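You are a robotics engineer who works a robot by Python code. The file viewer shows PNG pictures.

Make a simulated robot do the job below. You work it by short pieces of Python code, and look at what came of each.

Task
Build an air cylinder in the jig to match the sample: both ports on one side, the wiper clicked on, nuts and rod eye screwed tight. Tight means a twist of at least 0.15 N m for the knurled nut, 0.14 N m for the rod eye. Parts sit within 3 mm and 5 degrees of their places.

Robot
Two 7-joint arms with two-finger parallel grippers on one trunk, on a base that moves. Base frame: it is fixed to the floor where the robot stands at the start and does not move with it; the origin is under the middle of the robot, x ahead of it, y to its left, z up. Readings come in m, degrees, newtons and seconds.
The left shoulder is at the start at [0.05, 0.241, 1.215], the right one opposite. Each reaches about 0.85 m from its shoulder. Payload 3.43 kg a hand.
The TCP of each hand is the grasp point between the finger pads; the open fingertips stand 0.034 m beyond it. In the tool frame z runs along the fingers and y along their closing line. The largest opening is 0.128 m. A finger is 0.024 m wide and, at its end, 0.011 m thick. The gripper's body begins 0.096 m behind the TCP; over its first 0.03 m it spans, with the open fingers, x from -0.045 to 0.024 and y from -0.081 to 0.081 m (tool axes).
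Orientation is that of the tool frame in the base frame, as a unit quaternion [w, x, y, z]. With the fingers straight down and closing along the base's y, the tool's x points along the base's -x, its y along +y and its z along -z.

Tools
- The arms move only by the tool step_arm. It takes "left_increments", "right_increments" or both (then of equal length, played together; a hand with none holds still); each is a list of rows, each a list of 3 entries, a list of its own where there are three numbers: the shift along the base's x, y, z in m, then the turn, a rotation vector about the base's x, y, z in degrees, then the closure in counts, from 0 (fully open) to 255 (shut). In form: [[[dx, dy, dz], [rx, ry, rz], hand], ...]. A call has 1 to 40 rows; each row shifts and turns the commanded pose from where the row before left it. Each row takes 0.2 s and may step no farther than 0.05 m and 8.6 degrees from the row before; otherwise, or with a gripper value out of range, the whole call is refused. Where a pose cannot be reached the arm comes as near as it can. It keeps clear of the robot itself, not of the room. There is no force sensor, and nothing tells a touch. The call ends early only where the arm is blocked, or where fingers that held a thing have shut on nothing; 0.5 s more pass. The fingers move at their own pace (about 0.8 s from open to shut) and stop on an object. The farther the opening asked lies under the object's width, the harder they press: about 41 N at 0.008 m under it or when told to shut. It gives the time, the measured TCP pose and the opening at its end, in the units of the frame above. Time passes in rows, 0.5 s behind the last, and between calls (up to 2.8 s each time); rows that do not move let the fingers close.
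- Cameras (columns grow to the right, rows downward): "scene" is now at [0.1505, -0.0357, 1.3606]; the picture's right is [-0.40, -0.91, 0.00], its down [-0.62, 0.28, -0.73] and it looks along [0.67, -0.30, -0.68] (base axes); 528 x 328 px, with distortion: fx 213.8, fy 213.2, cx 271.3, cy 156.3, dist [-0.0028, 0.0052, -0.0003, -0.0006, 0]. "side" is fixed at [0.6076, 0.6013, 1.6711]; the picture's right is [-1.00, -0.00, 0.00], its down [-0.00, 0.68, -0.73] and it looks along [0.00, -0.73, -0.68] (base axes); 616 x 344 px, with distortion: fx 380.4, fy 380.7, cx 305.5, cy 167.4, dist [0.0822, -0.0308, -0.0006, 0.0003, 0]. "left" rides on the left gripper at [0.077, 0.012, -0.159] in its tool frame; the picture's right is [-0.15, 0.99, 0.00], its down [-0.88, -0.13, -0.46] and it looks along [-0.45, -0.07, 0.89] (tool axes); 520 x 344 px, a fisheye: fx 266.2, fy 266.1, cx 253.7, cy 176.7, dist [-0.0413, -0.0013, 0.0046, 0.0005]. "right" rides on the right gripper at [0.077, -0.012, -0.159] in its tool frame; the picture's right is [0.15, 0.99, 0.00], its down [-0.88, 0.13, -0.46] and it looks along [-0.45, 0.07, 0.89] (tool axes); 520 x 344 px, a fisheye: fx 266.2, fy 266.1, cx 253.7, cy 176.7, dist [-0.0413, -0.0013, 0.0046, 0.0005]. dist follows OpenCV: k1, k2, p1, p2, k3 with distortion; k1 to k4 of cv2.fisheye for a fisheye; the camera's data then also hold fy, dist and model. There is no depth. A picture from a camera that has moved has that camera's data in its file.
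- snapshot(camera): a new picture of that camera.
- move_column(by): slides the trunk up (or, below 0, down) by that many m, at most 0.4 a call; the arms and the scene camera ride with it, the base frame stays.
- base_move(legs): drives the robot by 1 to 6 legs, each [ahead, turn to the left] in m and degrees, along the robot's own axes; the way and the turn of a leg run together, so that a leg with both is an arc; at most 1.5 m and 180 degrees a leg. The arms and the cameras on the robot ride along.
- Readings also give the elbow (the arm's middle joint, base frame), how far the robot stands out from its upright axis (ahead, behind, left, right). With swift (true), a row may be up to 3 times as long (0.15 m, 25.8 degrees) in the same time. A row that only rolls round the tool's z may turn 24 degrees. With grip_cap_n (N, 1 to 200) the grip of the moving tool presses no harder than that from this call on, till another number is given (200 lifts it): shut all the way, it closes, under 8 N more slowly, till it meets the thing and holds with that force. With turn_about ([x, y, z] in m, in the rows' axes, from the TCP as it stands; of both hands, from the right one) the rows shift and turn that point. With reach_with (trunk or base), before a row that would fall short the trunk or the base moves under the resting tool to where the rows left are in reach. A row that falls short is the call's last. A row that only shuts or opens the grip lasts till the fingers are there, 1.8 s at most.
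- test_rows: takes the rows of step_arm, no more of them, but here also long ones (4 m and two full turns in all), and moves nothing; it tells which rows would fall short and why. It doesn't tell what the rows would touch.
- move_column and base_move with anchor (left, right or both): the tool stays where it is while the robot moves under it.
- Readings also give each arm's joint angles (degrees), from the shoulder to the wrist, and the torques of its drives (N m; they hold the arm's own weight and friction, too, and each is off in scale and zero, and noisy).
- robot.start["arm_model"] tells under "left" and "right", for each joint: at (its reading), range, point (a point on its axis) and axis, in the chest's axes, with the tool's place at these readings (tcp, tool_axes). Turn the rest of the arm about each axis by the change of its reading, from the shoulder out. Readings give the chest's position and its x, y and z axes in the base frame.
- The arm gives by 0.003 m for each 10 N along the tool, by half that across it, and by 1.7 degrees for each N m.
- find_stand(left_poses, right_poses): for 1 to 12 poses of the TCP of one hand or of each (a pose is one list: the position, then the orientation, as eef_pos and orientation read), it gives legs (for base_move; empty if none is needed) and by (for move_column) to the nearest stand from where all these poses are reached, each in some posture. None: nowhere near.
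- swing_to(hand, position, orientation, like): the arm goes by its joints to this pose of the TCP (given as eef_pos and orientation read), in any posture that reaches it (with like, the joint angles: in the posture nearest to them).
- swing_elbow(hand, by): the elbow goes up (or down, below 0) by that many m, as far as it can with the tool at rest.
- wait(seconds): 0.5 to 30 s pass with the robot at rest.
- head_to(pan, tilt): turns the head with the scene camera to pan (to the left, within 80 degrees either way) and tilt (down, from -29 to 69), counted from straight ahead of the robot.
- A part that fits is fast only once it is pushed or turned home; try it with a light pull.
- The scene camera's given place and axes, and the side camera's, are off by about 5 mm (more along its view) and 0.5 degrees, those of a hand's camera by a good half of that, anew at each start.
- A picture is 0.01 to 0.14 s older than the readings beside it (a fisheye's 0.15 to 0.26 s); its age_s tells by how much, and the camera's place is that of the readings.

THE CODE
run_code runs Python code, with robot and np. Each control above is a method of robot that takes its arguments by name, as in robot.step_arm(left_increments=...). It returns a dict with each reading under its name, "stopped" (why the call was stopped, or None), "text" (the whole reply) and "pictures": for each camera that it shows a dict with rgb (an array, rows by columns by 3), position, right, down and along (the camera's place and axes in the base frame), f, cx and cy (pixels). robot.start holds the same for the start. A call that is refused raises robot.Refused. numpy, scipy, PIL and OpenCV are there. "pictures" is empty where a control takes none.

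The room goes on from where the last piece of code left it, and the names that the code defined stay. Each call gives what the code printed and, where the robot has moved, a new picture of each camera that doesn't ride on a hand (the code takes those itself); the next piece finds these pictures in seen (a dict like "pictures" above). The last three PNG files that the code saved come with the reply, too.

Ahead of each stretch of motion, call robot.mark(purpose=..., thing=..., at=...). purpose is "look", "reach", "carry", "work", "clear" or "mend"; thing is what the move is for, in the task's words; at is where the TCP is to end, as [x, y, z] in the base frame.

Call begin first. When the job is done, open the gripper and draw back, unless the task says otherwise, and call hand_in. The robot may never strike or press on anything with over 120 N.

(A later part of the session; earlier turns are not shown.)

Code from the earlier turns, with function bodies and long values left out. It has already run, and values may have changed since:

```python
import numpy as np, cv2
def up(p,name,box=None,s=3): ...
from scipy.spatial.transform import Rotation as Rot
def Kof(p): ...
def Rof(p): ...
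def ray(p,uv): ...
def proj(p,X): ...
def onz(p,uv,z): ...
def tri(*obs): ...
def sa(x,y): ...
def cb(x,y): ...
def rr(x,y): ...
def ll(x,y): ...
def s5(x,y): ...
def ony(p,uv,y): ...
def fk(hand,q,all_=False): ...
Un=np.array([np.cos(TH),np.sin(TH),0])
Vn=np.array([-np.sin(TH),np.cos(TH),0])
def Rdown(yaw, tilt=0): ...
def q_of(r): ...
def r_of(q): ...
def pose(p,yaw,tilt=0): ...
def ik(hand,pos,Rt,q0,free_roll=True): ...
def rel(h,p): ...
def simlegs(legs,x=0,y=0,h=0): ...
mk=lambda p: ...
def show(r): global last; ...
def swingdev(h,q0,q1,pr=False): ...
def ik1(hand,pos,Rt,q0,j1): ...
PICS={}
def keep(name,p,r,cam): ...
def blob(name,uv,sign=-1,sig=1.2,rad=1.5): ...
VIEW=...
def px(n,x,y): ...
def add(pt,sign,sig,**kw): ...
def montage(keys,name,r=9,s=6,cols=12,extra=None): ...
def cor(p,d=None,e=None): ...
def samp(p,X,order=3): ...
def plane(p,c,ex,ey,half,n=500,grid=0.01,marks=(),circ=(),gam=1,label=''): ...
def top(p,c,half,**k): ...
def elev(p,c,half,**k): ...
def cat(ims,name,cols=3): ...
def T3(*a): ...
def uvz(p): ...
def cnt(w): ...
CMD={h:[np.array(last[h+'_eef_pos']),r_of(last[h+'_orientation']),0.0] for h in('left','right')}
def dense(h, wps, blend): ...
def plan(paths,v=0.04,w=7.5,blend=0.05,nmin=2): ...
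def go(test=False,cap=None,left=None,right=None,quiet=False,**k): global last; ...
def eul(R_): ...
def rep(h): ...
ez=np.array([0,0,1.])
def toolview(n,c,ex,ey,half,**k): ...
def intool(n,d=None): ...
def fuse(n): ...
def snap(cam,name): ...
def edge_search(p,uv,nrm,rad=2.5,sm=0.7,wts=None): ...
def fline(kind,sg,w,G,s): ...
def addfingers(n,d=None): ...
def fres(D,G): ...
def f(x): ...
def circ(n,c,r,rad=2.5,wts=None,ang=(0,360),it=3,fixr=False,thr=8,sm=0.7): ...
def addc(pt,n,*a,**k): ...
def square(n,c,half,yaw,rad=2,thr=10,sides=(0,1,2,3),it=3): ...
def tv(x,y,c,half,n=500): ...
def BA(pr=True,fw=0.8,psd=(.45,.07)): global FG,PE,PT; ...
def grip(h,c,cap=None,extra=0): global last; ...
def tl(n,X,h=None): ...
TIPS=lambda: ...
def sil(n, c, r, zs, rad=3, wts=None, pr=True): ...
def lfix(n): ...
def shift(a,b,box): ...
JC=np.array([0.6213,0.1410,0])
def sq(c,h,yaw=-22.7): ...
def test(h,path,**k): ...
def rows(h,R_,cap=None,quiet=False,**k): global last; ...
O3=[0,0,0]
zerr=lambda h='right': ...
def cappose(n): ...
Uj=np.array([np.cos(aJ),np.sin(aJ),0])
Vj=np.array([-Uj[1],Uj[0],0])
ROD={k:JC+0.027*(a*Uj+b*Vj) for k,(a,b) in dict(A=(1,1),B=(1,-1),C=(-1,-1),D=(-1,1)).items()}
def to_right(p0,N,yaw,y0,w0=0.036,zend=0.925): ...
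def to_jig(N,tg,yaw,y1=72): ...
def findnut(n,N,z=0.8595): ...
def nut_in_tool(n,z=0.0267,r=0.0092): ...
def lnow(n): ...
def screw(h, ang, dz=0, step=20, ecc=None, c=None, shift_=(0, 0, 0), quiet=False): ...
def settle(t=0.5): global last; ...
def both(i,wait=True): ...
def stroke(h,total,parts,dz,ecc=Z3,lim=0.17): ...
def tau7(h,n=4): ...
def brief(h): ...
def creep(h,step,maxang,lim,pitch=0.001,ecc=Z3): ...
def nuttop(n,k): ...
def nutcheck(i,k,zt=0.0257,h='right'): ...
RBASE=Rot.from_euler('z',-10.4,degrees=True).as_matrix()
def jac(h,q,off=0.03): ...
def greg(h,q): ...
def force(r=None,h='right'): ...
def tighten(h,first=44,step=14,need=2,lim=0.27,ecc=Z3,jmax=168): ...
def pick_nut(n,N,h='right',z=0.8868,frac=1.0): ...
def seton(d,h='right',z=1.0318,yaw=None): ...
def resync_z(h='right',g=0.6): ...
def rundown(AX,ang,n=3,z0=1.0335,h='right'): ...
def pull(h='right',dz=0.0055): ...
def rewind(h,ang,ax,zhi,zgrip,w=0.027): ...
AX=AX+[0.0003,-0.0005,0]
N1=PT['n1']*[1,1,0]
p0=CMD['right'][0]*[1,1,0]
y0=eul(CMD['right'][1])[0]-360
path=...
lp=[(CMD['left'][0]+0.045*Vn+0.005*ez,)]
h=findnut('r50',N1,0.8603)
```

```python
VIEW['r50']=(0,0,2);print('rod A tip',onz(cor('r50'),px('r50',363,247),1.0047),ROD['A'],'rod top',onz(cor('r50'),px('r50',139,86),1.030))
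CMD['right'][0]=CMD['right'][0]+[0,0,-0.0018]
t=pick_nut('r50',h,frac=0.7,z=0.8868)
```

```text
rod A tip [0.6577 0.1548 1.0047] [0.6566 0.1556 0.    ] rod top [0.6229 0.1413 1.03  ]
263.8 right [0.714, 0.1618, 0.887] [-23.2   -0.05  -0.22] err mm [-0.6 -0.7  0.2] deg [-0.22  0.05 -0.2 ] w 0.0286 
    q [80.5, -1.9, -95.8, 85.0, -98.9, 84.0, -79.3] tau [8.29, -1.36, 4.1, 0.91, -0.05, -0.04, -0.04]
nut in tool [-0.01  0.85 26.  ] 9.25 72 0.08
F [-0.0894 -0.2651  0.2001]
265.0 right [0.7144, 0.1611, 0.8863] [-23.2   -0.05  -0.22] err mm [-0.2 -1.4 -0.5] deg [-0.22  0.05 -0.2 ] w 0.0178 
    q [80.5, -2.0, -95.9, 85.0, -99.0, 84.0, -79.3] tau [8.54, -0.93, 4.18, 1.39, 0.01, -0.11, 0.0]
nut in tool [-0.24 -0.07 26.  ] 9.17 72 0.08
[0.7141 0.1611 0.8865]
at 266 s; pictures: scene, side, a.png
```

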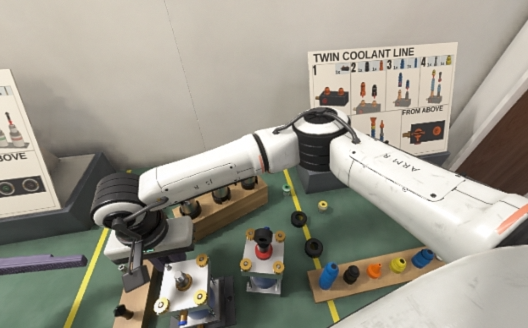

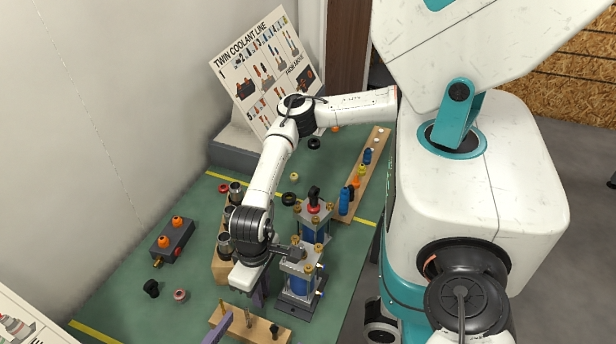

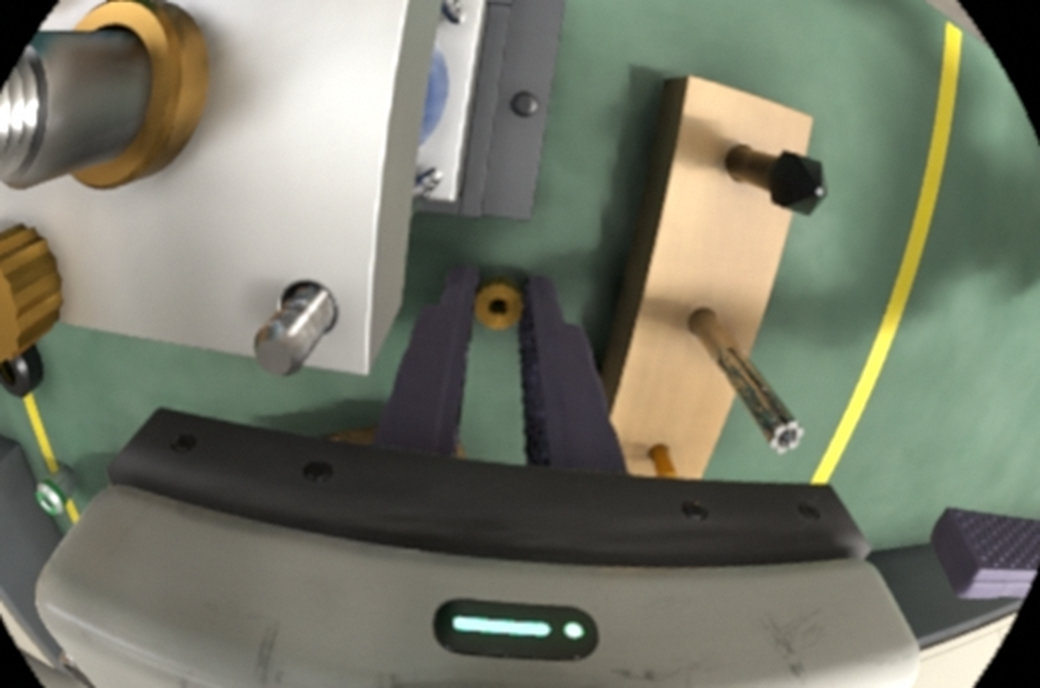

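```python
def lnow(n):
    q=cor('l50');q['rgb']=PICS[n]['rgb'];d=shift('l50',n,(232,165,300,225));q['cx']=q['cx']+d[0];q['cy']=q['cy']+d[1];return q
NT=np.array([-0.0002,0,0.0367]);tg=np.array([0.6573,0.1552,1.0095])-Rdown(72).apply(NT)
p0=CMD['right'][0]*[1,1,0]
path=[(p0+0.975*ez,),(p0+1.062*ez,Rdown(20)),(tg+0.016*ez,Rdown(66)),(tg,Rdown(72))]
if test('right',path+[(None,Rdown(-30)),(None,Rdown(-140)),(None,Rdown(-268))],v=0.06,w=18):
    robot.mark(purpose='carry',thing='knurled nut',at=(ROD['A']+1.034*ez).tolist())
    go(right=path,blend=0.02,w=8.2,v=0.035)
    both(51);d=nutcheck(51,'A')
```

```text
28 every row is in reach 
269.3 right [0.6573, 0.1545, 1.0454] [72.02 -0.05 -0.32] err mm [ 0.1 -0.5 -0.8] deg [-0.05 -0.32  0.02] w 0.0178 
    q [93.1, 1.2, -80.1, 100.5, -85.4, 99.3, -162.5] tau [8.01, -0.03, 4.27, 0.18, -0.08, -0.01, 0.05]
right fused [0.6566 0.1541 1.0461] [71.89 -0.02 -0.22] cmd [0.6572 0.155  1.0462]
269.8 right [0.6574, 0.1546, 1.0457] [71.86 -0.05 -0.32] err mm [ 0.2 -0.4 -0.5] deg [-0.05 -0.32 -0.14] w 0.0178 
    q [93.1, 1.2, -80.1, 100.5, -85.4, 99.3, -162.4] tau [8.25, 0.0, 4.28, -0.17, -0.03, 0.08, 0.01]
nut in tool [-0.11 -0.14 25.7 ] 9.72 72 0.15
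cap (array([0.6222, 0.1419, 0.9935]), np.float64(35.16518024343534), np.float64(-23.25719463132607), 72, np.float64(0.16264931919759107))
nut bottom [0.6569 0.1542 1.0094] off rod u,v mm 0.32 -2.33
at 270 s; pictures: scene, side, a.png
```

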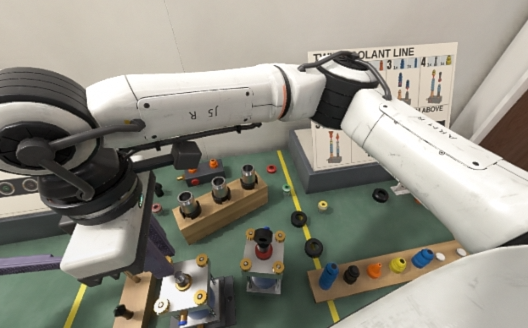

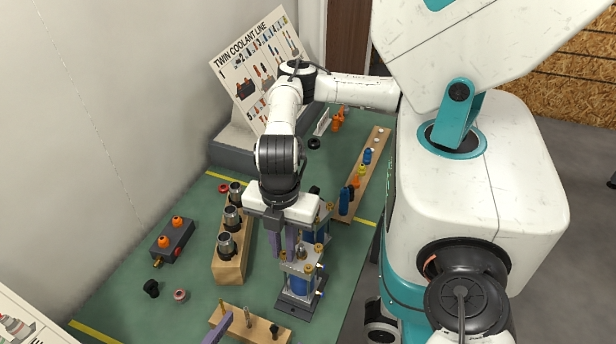

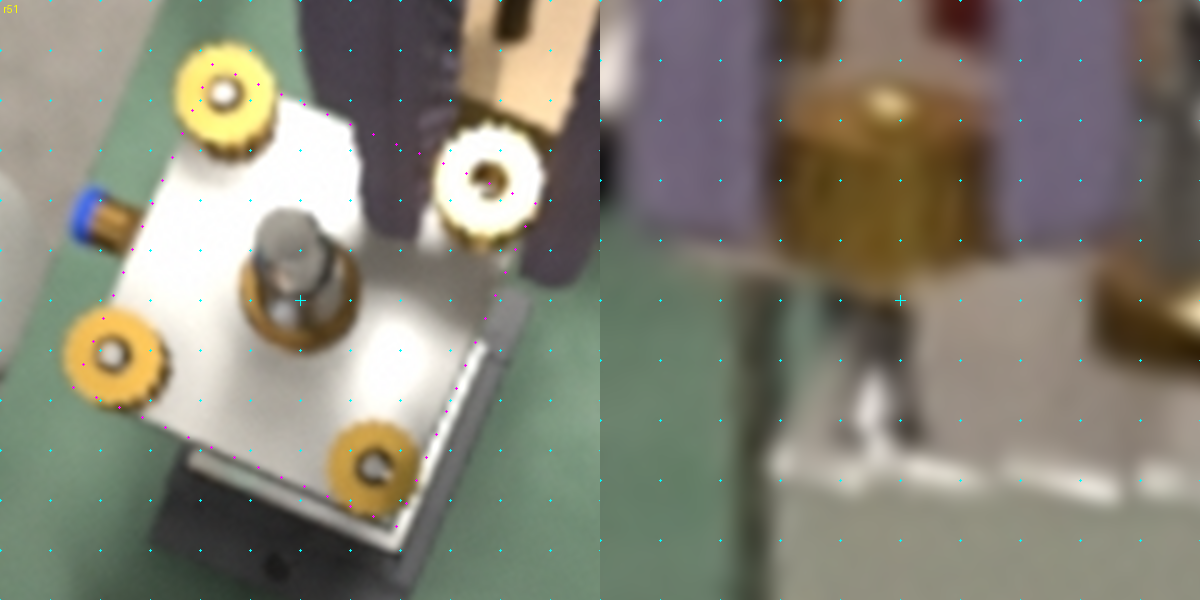

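```python
def nuts_seen(n,ks='ABCD'):
    o={}
    for k in ks:
        c=circ(n,ROD[k]+[.0005,.0005,1.0047],0.0032,wts=(1,.6,-.3),rad=2.2,it=2)[0];c2=onz(cor(n),blob(n,proj(cor(n),c)[0],1,1.6,1.5),1.0047);o[k]=(c+c2)/2;print(k,((c-ROD[k])*1000).round(1)[:2],((c2-ROD[k])*1000).round(1)[:2])
    return o
o=nuts_seen('r51','BCD');A_=o['B']+o['D']-o['C'];d=np.array([0.6569,0.1542,0])-A_*[1,1,0];print(A_,d@Uj,d@Vj,np.linalg.norm(o['B']-o['C']),np.linalg.norm(o['D']-o['C']))
```

```text
B [0.6 0.4] [0.4 0.4]
C [0.7 1.1] [0.6 1.1]
D [1.3 0.6] [1.1 0.8]
[0.6577 0.1556 1.0047] -0.00017692788053338425 -0.001577308233323189 0.054161040005275204 0.05388446877690891
at 270 s; pictures: none, as the robot has not moved
```

```python
ok,F=seton(-0.0003*Uj-0.0015*Vj,yaw=74)
if ok and F[2]<-3:
    robot.mark(purpose='work',thing='knurled nut',at=(ROD['A']+1.030*ez).tolist())
    screw('right',-340,0.0003,step=22.5,ecc=NT,shift_=-F*[1,1,0]*0.00012)
both(52);print(force());d=nutcheck(52,'A')
```

```text
271.5 right [0.6571, 0.1556, 1.0357] [73.74  0.14 -0.18] err mm [-1.  -0.7  3.9] deg [-0.18 -0.14 -0.26] w 0.0178 
    q [92.0, 0.9, -81.3, 100.3, -86.6, 98.4, -164.4] tau [6.8, -0.39, 3.43, -0.38, -0.33, -0.88, -0.09]
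F [ 1.2  3.1 -4.3] [0.6571, 0.1556, 1.0357]
275.9 right [0.656, 0.1548, 1.0333] [93.65 -0.24 -0.25] err mm [-2.  -1.1  1.2] deg [ 0.25 -0.23 -0.35] w 0.0178 
    q [107.7, 1.8, -95.4, 100.7, -73.5, 82.0, 172.8] tau [7.51, 1.13, 3.16, -0.72, -0.12, 0.05, 0.0]
right fused [0.6565 0.1548 1.0328] [93.58 -0.21 -0.27] cmd [0.658  0.1559 1.0321]
276.4 right [0.656, 0.1548, 1.0333] [93.65 -0.24 -0.25] err mm [-2.  -1.1  1.2] deg [ 0.25 -0.23 -0.35] w 0.0178 
    q [107.7, 1.8, -95.4, 100.7, -73.6, 82.0, 172.9] tau [7.09, 1.6, 3.45, -0.71, -0.02, 0.09, -0.04]
[-0.0907 -0.2641 -2.2105]
nut in tool [-0.35 -0.07 25.7 ] 9.28 72 0.09
cap (array([0.621 , 0.1409, 0.9935]), np.float64(34.829329083284215), np.float64(-24.25901964398408), 64, np.float64(0.19045517340171614))
nut bottom [0.6567 0.1553 0.9961] off rod u,v mm 0.43 0.03
at 276 s; pictures: scene, side, a.png
```

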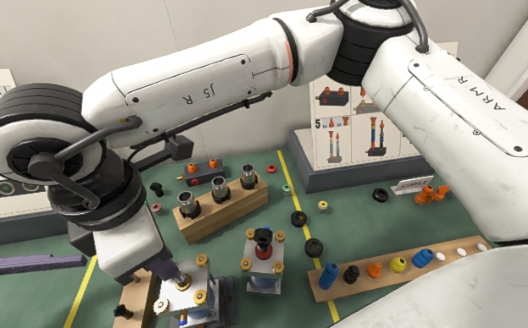

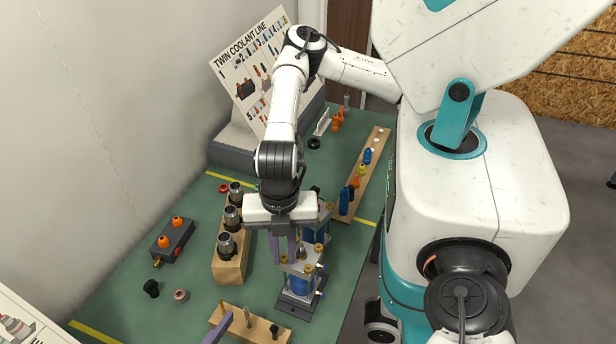

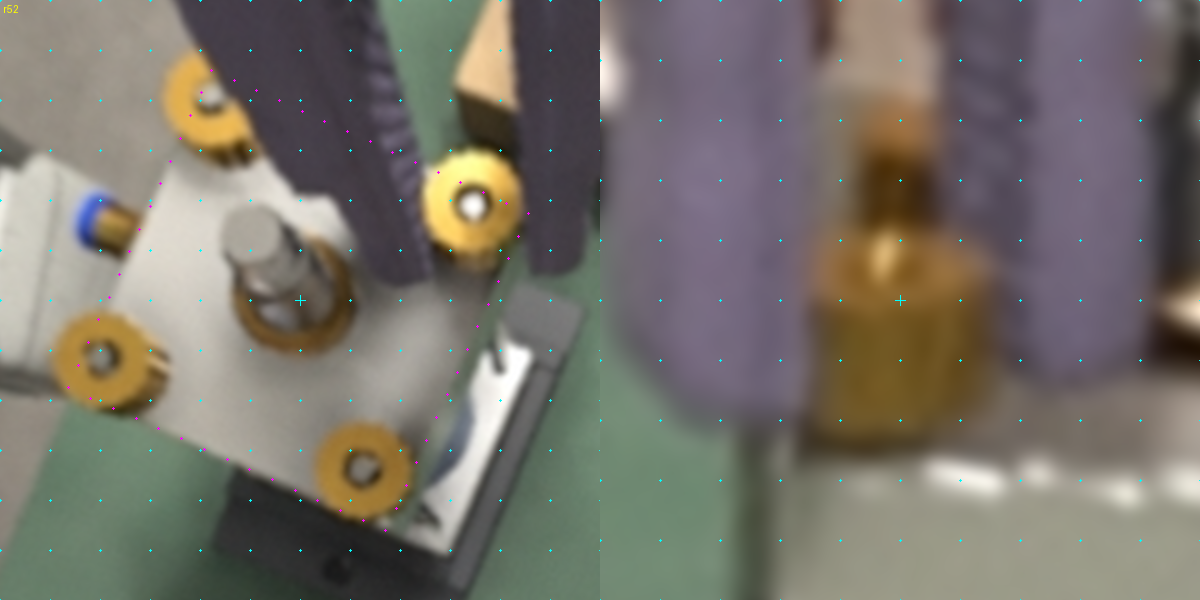

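```python
AX=(CMD['right'][0]+CMD['right'][1].apply(NT))*[1,1,0];print(AX)
if pull(): print(rundown(AX,(342,334)))
both(53);d=nutcheck(53,'A')
```

```text
[0.658  0.1561 0.    ]
pull: rose 0.3 mm, F [ 0.7 -0.2  7.3]
281.9 right [0.6572, 0.1547, 1.0347] [76.19  0.09  0.07] err mm [-0.8 -1.4  1.2] deg [-0.07  0.09  0.19] w 0.017 
    q [91.8, 0.9, -81.0, 100.1, -86.5, 98.6, -167.0] tau [8.05, -0.03, 4.24, 0.19, 0.05, 0.08, -0.01]
285.4 j7 165.8 tau7 0.03 yawerr -0.55 w 0.0167 z 1.0336 err [-0.7 -1.1  0.4] tau5,6 [0.06, 0.2]
   F [-0.3 -0.6 -2.1]
290.5 right [0.6576, 0.1555, 1.0315] [76.19 -0.02 -0.16] err mm [-0.4 -0.6 -1.2] deg [-0.02 -0.16  0.19] w 0.0179 
    q [91.3, 1.1, -81.0, 100.6, -87.3, 98.6, -166.8] tau [7.8, -0.27, 4.33, 0.23, 0.1, 0.05, -0.03]
294.0 j7 166.3 tau7 0.0 yawerr -0.3 w 0.0179 z 1.0299 err [ 0.1 -0.7 -1.1] tau5,6 [0.01, 0.13]
   F [-0.1 -0.5 -0.3]
298.9 right [0.6563, 0.1559, 1.0321] [76.19 -0.34 -0.12] err mm [-1.7 -0.2  0.2] deg [ 0.3  -0.2   0.19] w 0.0162 
    q [90.8, 1.1, -80.6, 100.8, -87.6, 98.8, -166.7] tau [7.66, -0.05, 4.37, 0.38, 0.21, -0.13, -0.08]
302.3 j7 166.7 tau7 0.03 yawerr -0.07 w 0.0161 z 1.0295 err [-0.9  0.2 -1.5] tau5,6 [-0.12, 0.03]
   F [ 0.3 -0.1 -2. ]
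True
right fused [0.657  0.1552 1.03  ] [101.86  -0.22  -0.32] cmd [0.658  0.1561 1.031 ]
302.8 right [0.6571, 0.1563, 1.0295] [101.93  -0.22  -0.27] err mm [-0.9  0.2 -1.5] deg [ 0.27 -0.22 -0.07] w 0.0161 
    q [98.8, 2.0, -88.0, 100.8, -81.1, 90.3, 166.7] tau [7.42, 0.72, 3.57, -0.45, -0.14, 0.07, -0.02]
nut in tool [-0.15  0.1  25.7 ] 9.12 67 0.16
cap (array([0.6214, 0.1409, 0.9935]), np.float64(34.740926728484574), np.float64(-24.243896220720483), 50, np.float64(0.14727174171518698))
nut bottom [0.657  0.1555 0.9933] off rod u,v mm 0.31 0.09
at 303 s; pictures: scene, side, a.png
```

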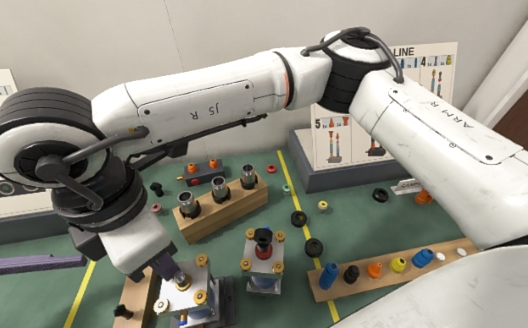

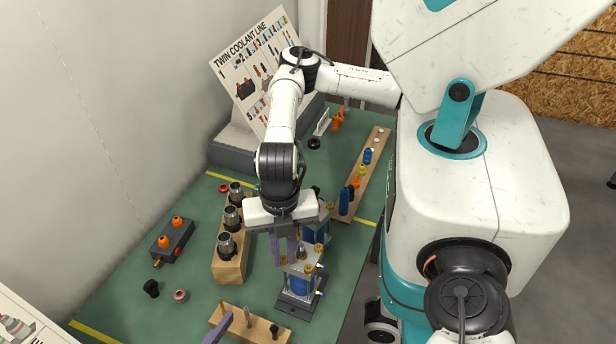

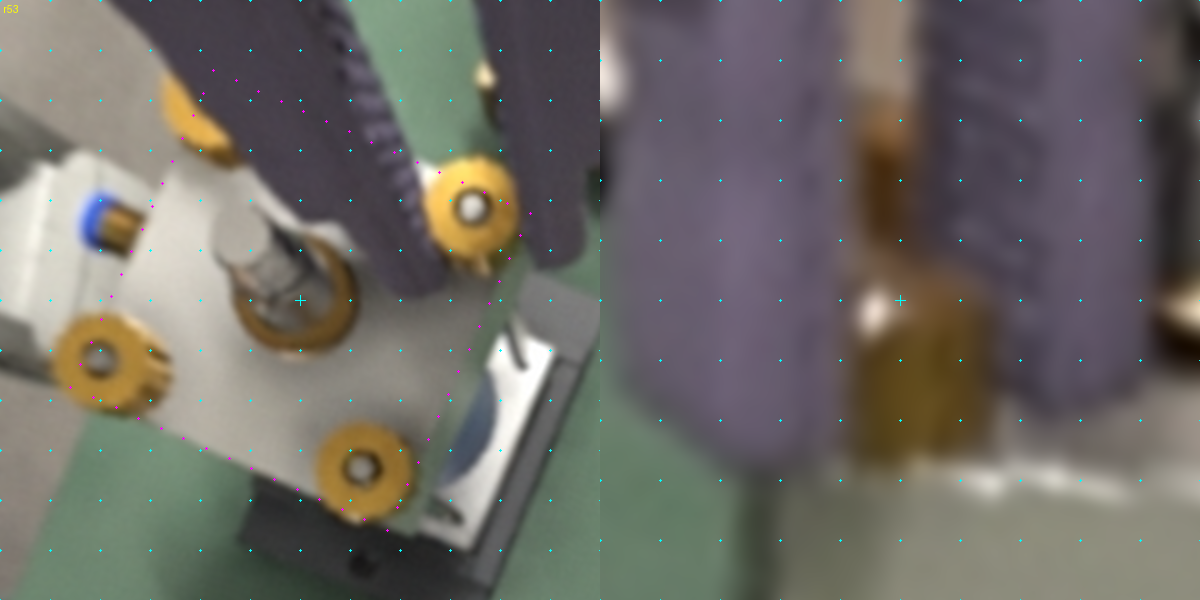

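```python
rewind('right',250,AX,1.038,1.0312);print(force())
print(tighten('right',first=110,step=15,need=2,lim=0.3));tau7('right',2);print(force())
```

```text
306.7 right [0.6568, 0.1566, 1.0295] [-7.68 -0.02 -0.23] err mm [-1.2  0.5 -1.7] deg [-0.23  0.02  0.32] w 0.0179 
    q [91.5, 0.9, -81.4, 100.3, -86.9, 98.4, -82.9] tau [7.68, -0.22, 3.68, 0.11, 0.05, 0.24, 0.03]
[-0.2722 -0.7353 -1.4813]
308.1 j7 26.8 tau7 0.22 yawerr 0.26 w 0.0176 z 1.0293 err [-0.5  0.3 -1.9] tau5,6 [0.31, 0.74]
308.8 j7 42.1 tau7 0.09 yawerr -0.08 w 0.0177 z 1.0292 err [-0.8 -0.3 -2. ] tau5,6 [-0.22, 0.15]
309.3 j7 56.7 tau7 0.26 yawerr 0.52 w 0.0166 z 1.0292 err [-0.9 -0.2 -2. ] tau5,6 [-0.07, 0.0]
309.9 j7 71.3 tau7 0.49 yawerr 0.72 w 0.0167 z 1.0292 err [-0.9 -0.2 -2. ] tau5,6 [0.01, -0.07]
310.4 j7 86.5 tau7 0.47 yawerr 0.64 w 0.0173 z 1.0292 err [-1.2 -0.2 -2. ] tau5,6 [-0.02, -0.06]
turned 170 hits 2
True
   tau7 [0.28, 0.3]
[ 0.5064  0.0329 -0.1857]
at 311 s; pictures: scene, side
```

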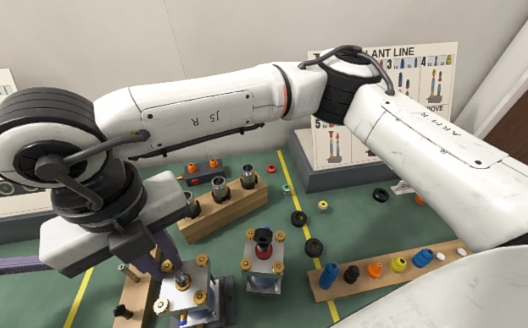

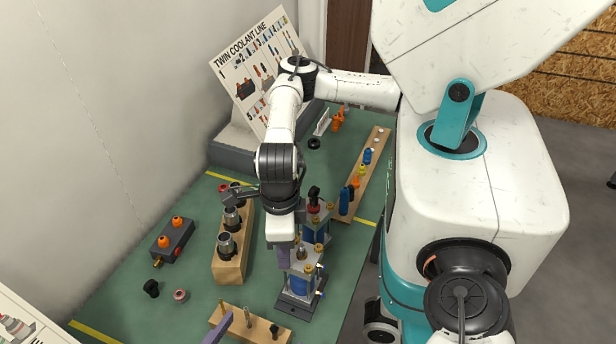

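```python
CH=np.array([0.3200,0.1473,1.214]);WC=np.array([0.858,-0.1852,0])
def armpts(h,q): T,A,pts=fk(h,np.array(q,float),True);return CH+pts@RBASE.T
zz=np.linspace(0.943,1.205,60);EDGE=(0.752+0.57*(zz-0.943))[:,None]*Un+0.0745*Vn+zz[:,None]*ez
def clear(q):
    p=armpts('right',q);S_=np.r_[np.linspace(p[3],p[4],20),np.linspace(p[4],p[5],40)];D=np.linalg.norm(S_[:,None]-EDGE[None],axis=2);i=np.unravel_index(D.argmin(),D.shape)
    return D.min().round(3),np.linalg.norm(S_[i[0]]-p[5]).round(3),uvz(S_[i[0]]).round(3),uvz(EDGE[i[1]]).round(3)
print('barrel',clear([88.2,16.4,-96.6,52.5,-87.3,83.2,-131.7]),clear([87.7,12.8,-97.3,41.4,-91.2,77.4,-138.4]))
for lean in(0,5):
  for j1 in(78,86,95,105,115):
    Rt=Rot.from_rotvec(-np.radians(lean)*Un)*Rdown(-113)
    q_,e=ik1('right',RBASE.T@(WC+0.886*ez-CH),RBASE.T@Rt.as_matrix(),np.array([88,28,-97,62,-87,83,-50.]),j1);print(lean,q_.round(0),armpts('right',q_)[3].round(3),clear(q_))
p=armpts('right',[88.2,16.4,-96.6,52.5,-87.3,83.2,-131.7]);ax=(p[5]-p[4])/np.linalg.norm(p[5]-p[4]);ims=[]
for n in('s5','c5'):
    c=p[5]-0.1*ax;ey=np.cross(ax,c-cor(n)['position']);ey/=np.linalg.norm(ey);ey*=np.sign(ey[2]);ims.append(plane(n,c,-ax,ey,0.16,n=700))
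cat(ims,'a.png')
```

```text
barrel (np.float64(0.127), np.float64(0.126), array([0.778, 0.156, 1.183]), array([0.861, 0.074, 1.134])) (np.float64(0.118), np.float64(0.12), array([0.795, 0.161, 1.179]), array([0.863, 0.074, 1.138]))
0 [ 78.  28. -85.  60. -99.  84. -45.] [ 0.574 -0.277  1.157] (np.float64(0.061), np.float64(0.078), array([0.806, 0.114, 1.13 ]), array([0.846, 0.074, 1.107]))
0 [  86.   28. -102.   60.  -86.   77.  -45.] [ 0.58  -0.276  1.19 ] (np.float64(0.063), np.float64(0.073), array([0.811, 0.119, 1.139]), array([0.851, 0.074, 1.116]))
0 [  93.   26. -117.   60.  -74.   70.  -46.] [ 0.586 -0.267  1.221] (np.float64(0.068), np.float64(0.068), array([0.815, 0.125, 1.146]), array([0.856, 0.074, 1.125]))
0 [  96.   24. -124.   60.  -68.   66.  -47.] [ 0.59  -0.261  1.235] (np.float64(0.07), np.float64(0.063), array([0.819, 0.13 , 1.147]), array([0.856, 0.074, 1.125]))
0 [ 100.   22. -133.   60.  -60.   63.  -50.] [ 0.594 -0.25   1.251] (np.float64(0.074), np.float64(0.063), array([0.819, 0.133, 1.151]), array([0.858, 0.074, 1.13 ]))
5 [  78.   25.  -85.   58. -103.   88.  -44.] [ 0.583 -0.262  1.156] (np.float64(0.073), np.float64(0.094), array([0.796, 0.123, 1.131]), array([0.843, 0.074, 1.103]))
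5 [  86.   25. -102.   58.  -89.   80.  -43.] [ 0.589 -0.261  1.19 ] (np.float64(0.077), np.float64(0.089), array([0.801, 0.127, 1.142]), array([0.851, 0.074, 1.116]))
5 [  93.   22. -118.   58.  -76.   73.  -44.] [ 0.596 -0.252  1.222] (np.float64(0.083), np.float64(0.078), array([0.809, 0.138, 1.149]), array([0.856, 0.074, 1.125]))
5 [  94.   22. -119.   58.  -75.   72.  -45.] [ 0.597 -0.251  1.224] (np.float64(0.083), np.float64(0.078), array([0.809, 0.139, 1.15 ]), array([0.856, 0.074, 1.125]))
5 [  95.   21. -122.   58.  -73.   71.  -45.] [ 0.598 -0.248  1.229] (np.float64(0.084), np.float64(0.078), array([0.809, 0.139, 1.151]), array([0.856, 0.074, 1.125]))
at 311 s; pictures: a.png
```

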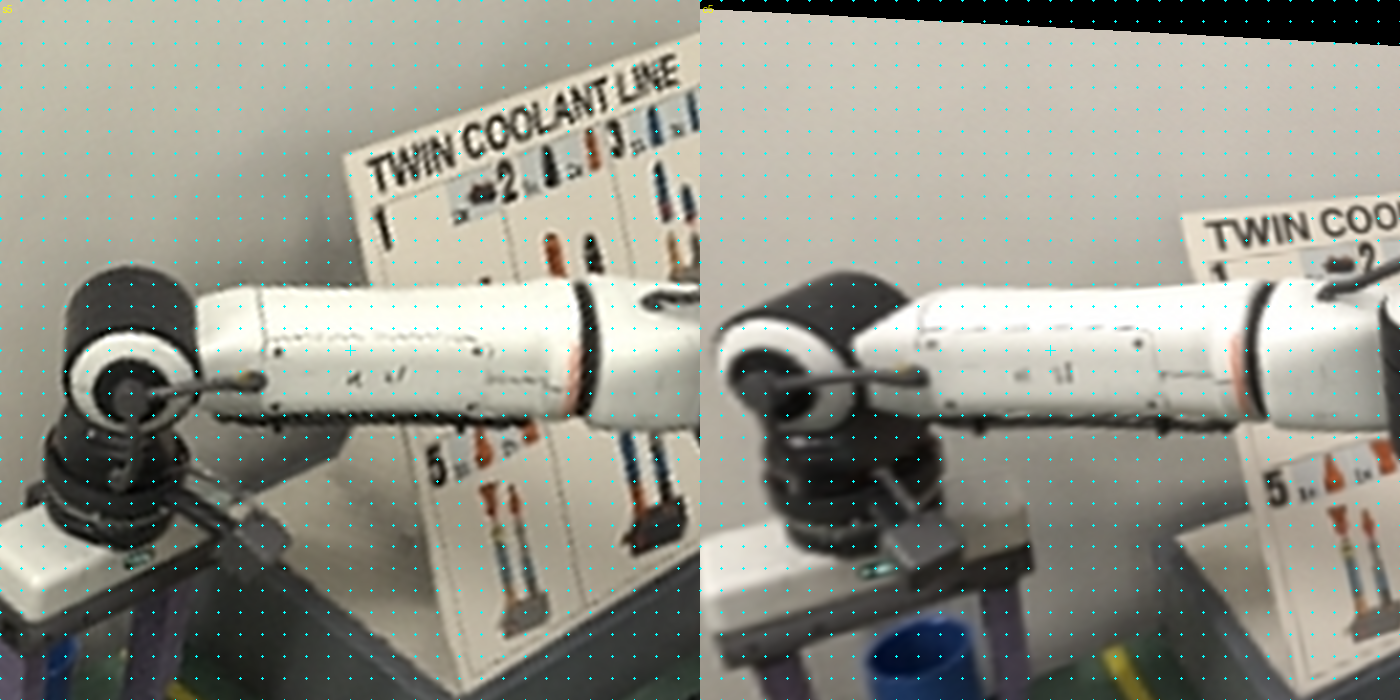

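```python
p0=CMD['right'][0]*[1,1,0];y0=eul(CMD['right'][1])[0];print(y0)
path=[(p0+1.078*ez,Rdown(y0+6),cnt(0.028)),(WC+0.02*Vn+1.055*ez,Rdown(-118),cnt(0.045)),(WC+0.925*ez,Rdown(-113))]
if test('right',path+[(WC+0.886*ez,),(WC+0.01*Vn+1.05*ez,),(JC+1.1*ez,),(JC+1.03*ez,)]):
    robot.mark(purpose='clear',thing='knurled nut',at=(p0+1.08*ez).tolist())
    rows('right',[(O3,O3,cnt(0.022)),([0,0,0.005],O3,cnt(0.022))])
    assert last['right_gripper_width']>0.020
    robot.mark(purpose='reach',thing='wiper',at=(WC+0.887*ez).tolist())
    go(right=path,blend=0.03)
    both(54);print(force(),clear(last['right_joint angles']))
    up(PICS['r54'],'a.png',None,2);up(PICS['l54'],'b.png',(190,20,310,130),7)
    for z,r_,w_ in((0.863,0.0078,(1,0,0)),(0.857,0.0155,(-1,.3,0))):
        o=circ('r54',WC+z*ez,r_,wts=w_,rad=4);print(o,tl('r54',o[0]))
```

```text
-178.00000000000006
26 every row is in reach 
312.9 right [0.6567, 0.1539, 1.0368] [-178.28    0.11    0.  ] err mm [-1.3 -2.2  0.6] deg [ 0.   -0.11 -0.28] w 0.0225 
    q [95.3, 1.7, -83.9, 100.6, -83.7, 95.0, 87.2] tau [8.22, 0.18, 4.47, -0.32, 0.03, 0.11, -0.06]
316.5 right [0.8568, -0.1869, 0.9253] [-113.26   -0.29   -0.19] err mm [-1.2 -1.7  0.3] deg [-0.19  0.29 -0.26] w 0.0445 
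    q [83.4, 29.6, -87.8, 62.7, -94.7, 86.8, -44.1] tau [10.71, 0.74, 3.69, 0.89, -0.11, -0.09, 0.03]
right fused [ 0.8571 -0.1868  0.925 ] [-113.3    -0.2    -0.18] cmd [ 0.858  -0.1852  0.925 ]
317.0 right [0.8568, -0.1869, 0.9256] [-113.26   -0.29   -0.19] err mm [-1.2 -1.7  0.6] deg [-0.19  0.29 -0.26] w 0.0445 
    q [83.5, 29.7, -87.8, 62.8, -94.7, 86.8, -44.0] tau [11.08, 0.74, 3.81, 0.69, -0.02, 0.03, -0.01]
[-0.0967 -0.0978  0.3571] (np.float64(0.073), np.float64(0.063), array([0.818, 0.124, 1.167]), array([0.863, 0.074, 1.138]))
(array([ 0.8577, -0.186 ,  0.863 ]), np.float64(0.0079525705162238), 72, 0.09181238081696064) [ 1.1462  0.4748 61.9649]
(array([ 0.8576, -0.1868,  0.857 ]), np.float64(0.015854254580553985), 72, 0.1406519141261402) [ 0.3929  0.6889 67.967 ]
at 317 s; pictures: scene, side, a.png, b.png
```

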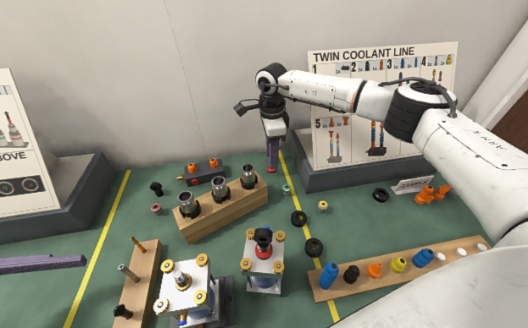

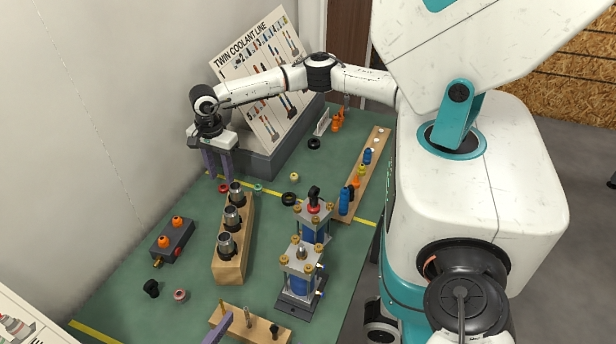

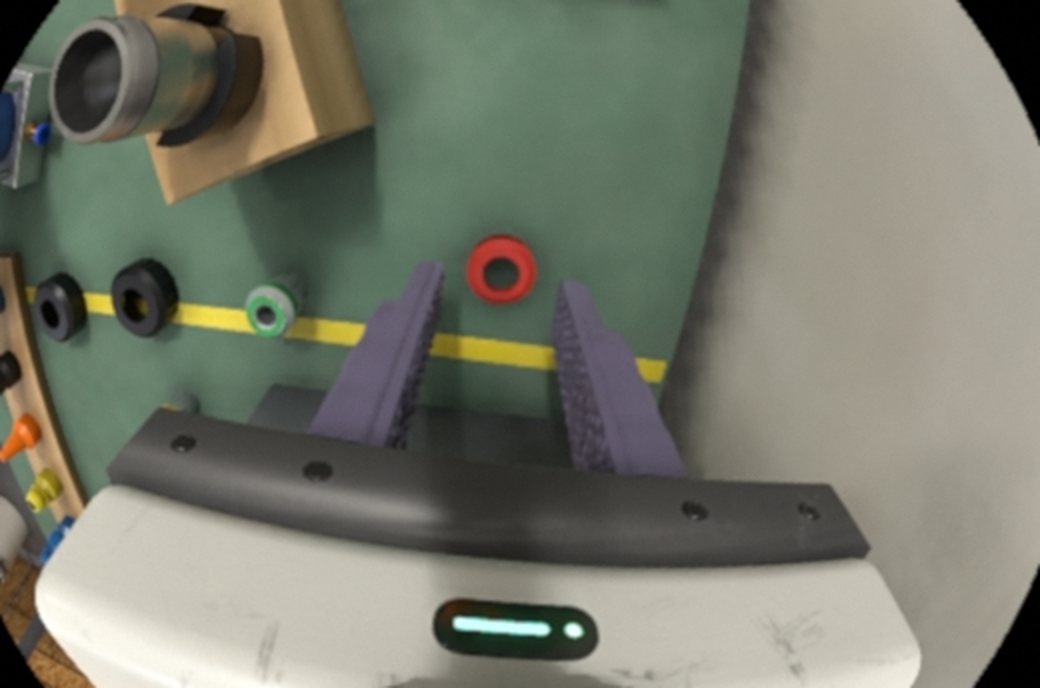

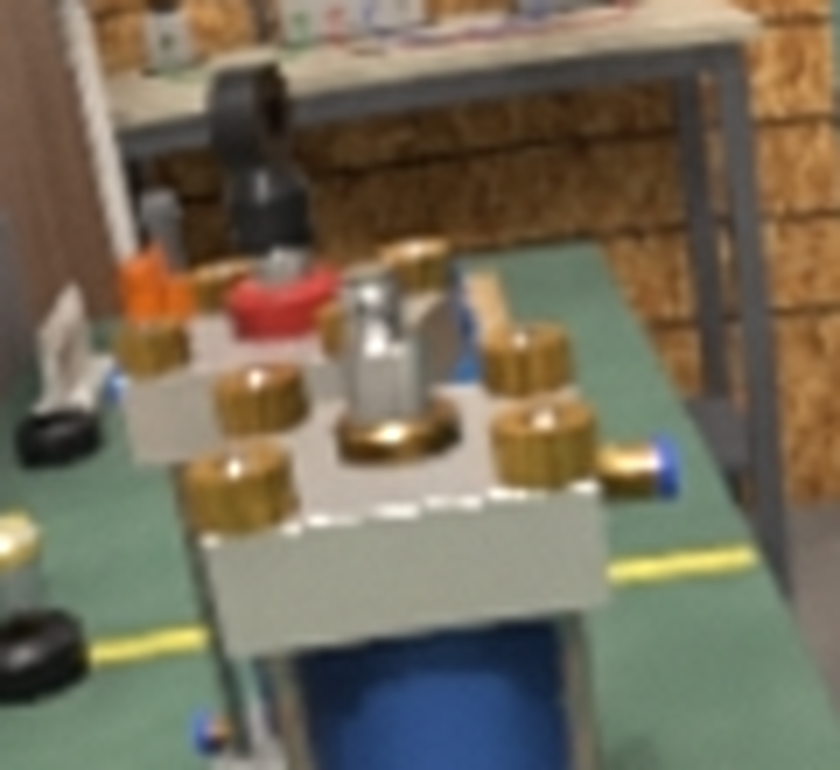

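```python
go(right=[(CMD['right'][0]*[1,1,0]+[0.0005,0.0003,0.887],None,cnt(0.041))],v=0.013)
both(55);F=force();print(F)
def wiper_in_tool(n,z=0.024):
    o=circ(intool(n),(0,0,z),0.0078,wts=(1,0,0),rad=4);o2=circ(intool(n),(0,0,z+0.006),0.0156,wts=(-1,.3,0),rad=4);print('wiper hole',(o[0]*1000).round(2),round(o[1]*1000,2),o[2],'outline',(o2[0]*1000).round(2),round(o2[1]*1000,2),o2[2]);return o[0],o2[0]
t,_=wiper_in_tool('r55')
if np.abs(t[:2]).max()<0.003 and np.abs(F).max()<3:
    grip('right',255);both(56);wiper_in_tool('r56');up(PICS['r56'],'a.png',(170,90,340,220),4)
```

```text
318.7 right [0.8573, -0.1848, 0.8854] [-112.84   -0.35   -0.09] err mm [-1.2  0.1 -1.6] deg [-0.29  0.22  0.16] w 0.0413 
    q [80.0, 28.5, -88.7, 60.5, -96.0, 83.0, -45.3] tau [10.8, 0.6, 3.6, 1.03, -0.01, 0.05, -0.01]
right fused [ 0.8578 -0.1858  0.8854] [-112.85   -0.29   -0.18] cmd [ 0.8585 -0.1849  0.887 ]
319.2 right [0.8573, -0.1848, 0.8856] [-112.84   -0.35   -0.09] err mm [-1.2  0.1 -1.4] deg [-0.29  0.22  0.16] w 0.0413 
    q [80.0, 28.5, -88.7, 60.5, -96.0, 83.0, -45.3] tau [10.83, 1.1, 3.64, 0.83, -0.03, 0.02, -0.04]
[-0.0688 -0.1139 -0.0252]
wiper hole [ 0.26  0.02 24.  ] 7.98 72 outline [-0.64  0.21 30.  ] 15.84 68
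320.0 right [0.8573, -0.185, 0.8856] [-112.84   -0.35   -0.09] err mm [-1.2 -0.1 -1.4] deg [-0.29  0.22  0.16] w 0.0301 
    q [80.0, 28.5, -88.7, 60.5, -96.0, 83.0, -45.3] tau [10.67, 0.01, 3.6, 0.61, 0.0, 0.11, -0.11]
right fused [ 0.8578 -0.1859  0.8853] [-112.85   -0.29   -0.18] cmd [ 0.8585 -0.1849  0.887 ]
320.5 right [0.8573, -0.1849, 0.8855] [-112.84   -0.35   -0.09] err mm [-1.2  0.  -1.5] deg [-0.29  0.22  0.16] w 0.0301 
    q [80.0, 28.5, -88.7, 60.5, -96.0, 83.0, -45.3] tau [10.89, 0.08, 3.65, 0.68, -0.01, 0.02, -0.02]
wiper hole [ 0.37 -0.16 24.  ] 7.98 72 outline [-0.08 -0.03 30.  ] 15.31 64
at 321 s; pictures: scene, side, a.png
```

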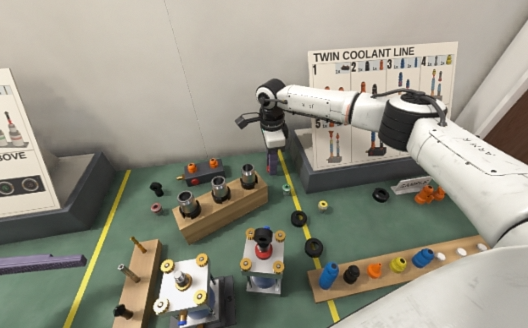

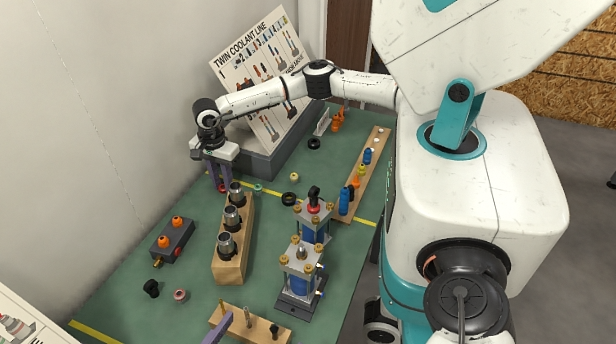

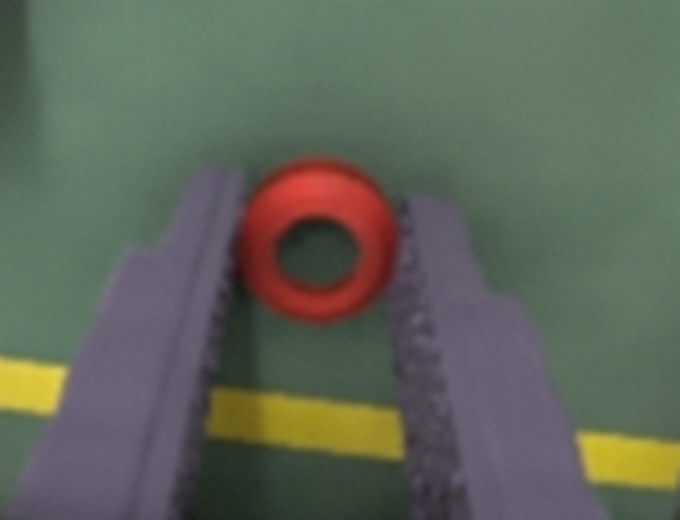

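```python
RC=np.array([0.6222,0.1415,0]);WT=np.array([0.0007,0,0.0358])
tg=RC+[0.0007,0.0003,1.037]-Rdown(-113).apply(WT);p0=CMD['right'][0]*[1,1,0]
path=[(p0+0.008*Vn+1.06*ez,),(tg+0.02*ez,),(tg,)]
robot.mark(purpose='carry',thing='wiper',at=(RC+1.03*ez).tolist())
go(right=path,blend=0.04,v=0.035)
both(57);t,t2=wiper_in_tool('r57',0.0225)
o=nuts_seen('r57','AD');p=PICS['r57'];X=p['right_pos']+p['right_R']@((t+t2)/2);c=(o['A']+o['D'])/2-0.027*Vj;print(X,c,(X-c)@Uj,(X-c)@Vj)
print(square('r57',JC+0.9935*ez+[.001,.001,0],0.035,-23.5,rad=4))
cat([top('r57',JC+1.0047*ez,0.06,n=700),elev(lnow('l57'),RC+1.025*ez,0.035,grid=0.005,n=700)],'a.png')
```

```text
324.8 right [0.6217, 0.1401, 1.0725] [-112.84    0.06   -0.1 ] err mm [-0.9 -1.1 -0.3] deg [0.1  0.06 0.16] w 0.0301 
    q [100.0, 4.4, -80.4, 107.7, -77.2, 96.6, 27.3] tau [7.21, 1.3, 4.23, -0.4, -0.11, -0.14, 0.02]
right fused [0.6216 0.1393 1.0715] [-112.83    0.14   -0.14] cmd [0.6226 0.1412 1.0728]
325.3 right [0.6218, 0.1401, 1.0727] [-112.84    0.06   -0.1 ] err mm [-0.8 -1.1 -0.1] deg [0.1  0.06 0.16] w 0.0301 
    q [100.0, 4.4, -80.3, 107.6, -77.2, 96.6, 27.3] tau [7.75, 1.29, 4.17, -0.69, -0.04, 0.02, -0.05]
wiper hole [ 0.44 -0.26 22.5 ] 8.2 46 outline [-0.23 -0.21 28.5 ] 15.72 45
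A [ 0.6 -1.6] [ 0.6 -1.9]
D [ 1. -1.] [ 0.8 -1.3]
[0.6214 0.1395 1.046 ] [0.622  0.1395 1.0047] -0.0005657819311771962 -0.00023645638158707134
(array([0.6213, 0.1403, 0.9935]), np.float64(35.01287596556321), np.float64(-24.31659747817431), 56, np.float64(0.17797930151317587))
at 325 s; pictures: scene, side, a.png
```

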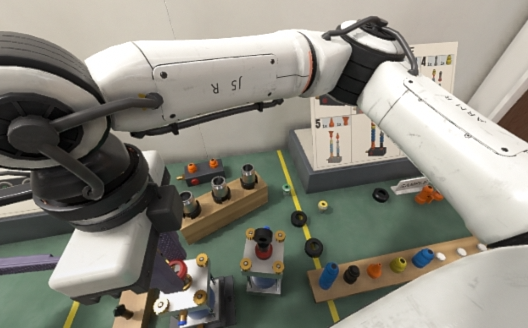

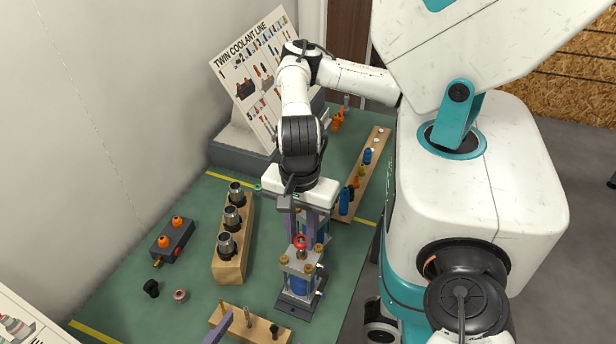

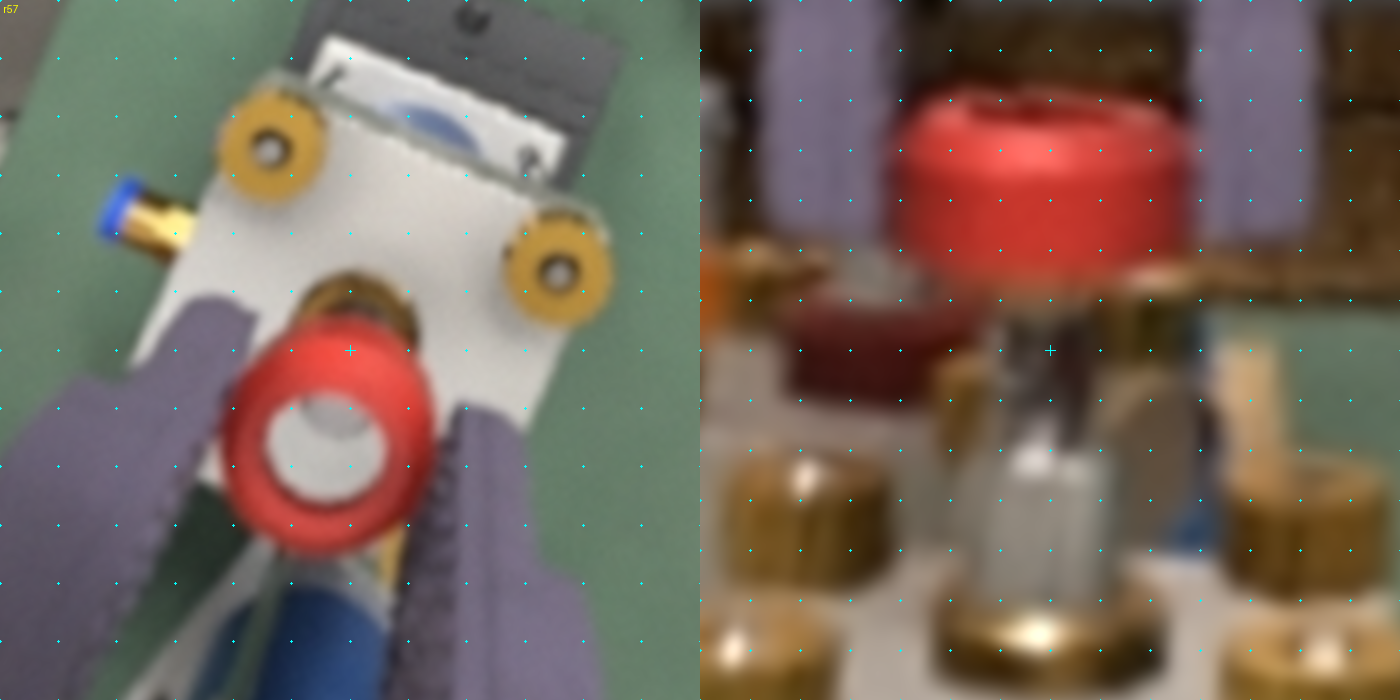

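```python
p0=CMD['right'][0]*[1,1,0]+[0.0001,0.0002,0]
go(right=[(p0+1.037*ez,)],v=0.006);F=force();print(F)
if zerr()<2.5:
    robot.mark(purpose='work',thing='wiper',at=(RC+1.0293*ez).tolist())
    go(right=[(p0+1.024*ez,)],v=0.003)
both(58);print(force());wiper_in_tool('r58',0.0225)
cat([top('r58',JC+1.0047*ez,0.06,n=700),elev(lnow('l58'),RC+1.005*ez,0.035,grid=0.005,n=700)],'a.png')
```

```text
327.2 right [0.6217, 0.141, 1.0364] [-112.84    0.06   -0.1 ] err mm [-1.  -0.4 -0.6] deg [0.1  0.06 0.16] w 0.0301 
    q [96.7, 4.7, -84.2, 109.4, -81.5, 93.6, 27.7] tau [7.52, 1.08, 4.18, -0.23, -0.06, -0.07, 0.0]
[ 0.0933  0.1567 -0.1146]
328.8 right [0.6223, 0.1409, 1.0305] [-112.84    0.03   -0.25] err mm [-0.4 -0.5  6.5] deg [0.13 0.22 0.16] w 0.0301 
    q [96.1, 4.7, -84.8, 109.5, -82.2, 93.1, 27.8] tau [5.57, 0.92, 1.59, -0.17, -0.6, -0.17, 0.01]
right fused [0.6222 0.1407 1.0295] [-112.86    0.18   -0.28] cmd [0.6227 0.1414 1.024 ]
329.3 right [0.6223, 0.1409, 1.0305] [-112.84    0.13   -0.19] err mm [-0.4 -0.5  6.5] deg [0.19 0.13 0.16] w 0.0301 
    q [96.1, 4.7, -84.8, 109.5, -82.2, 93.1, 27.8] tau [5.16, 0.87, 1.42, -0.51, -0.59, -0.26, -0.11]
[  2.044    1.1782 -10.7908]
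wiper hole [ 0.65 -0.2  22.5 ] 8.42 52 outline [ 0.61  0.17 28.5 ] 15.21 46
at 329 s; pictures: scene, side, a.png
```

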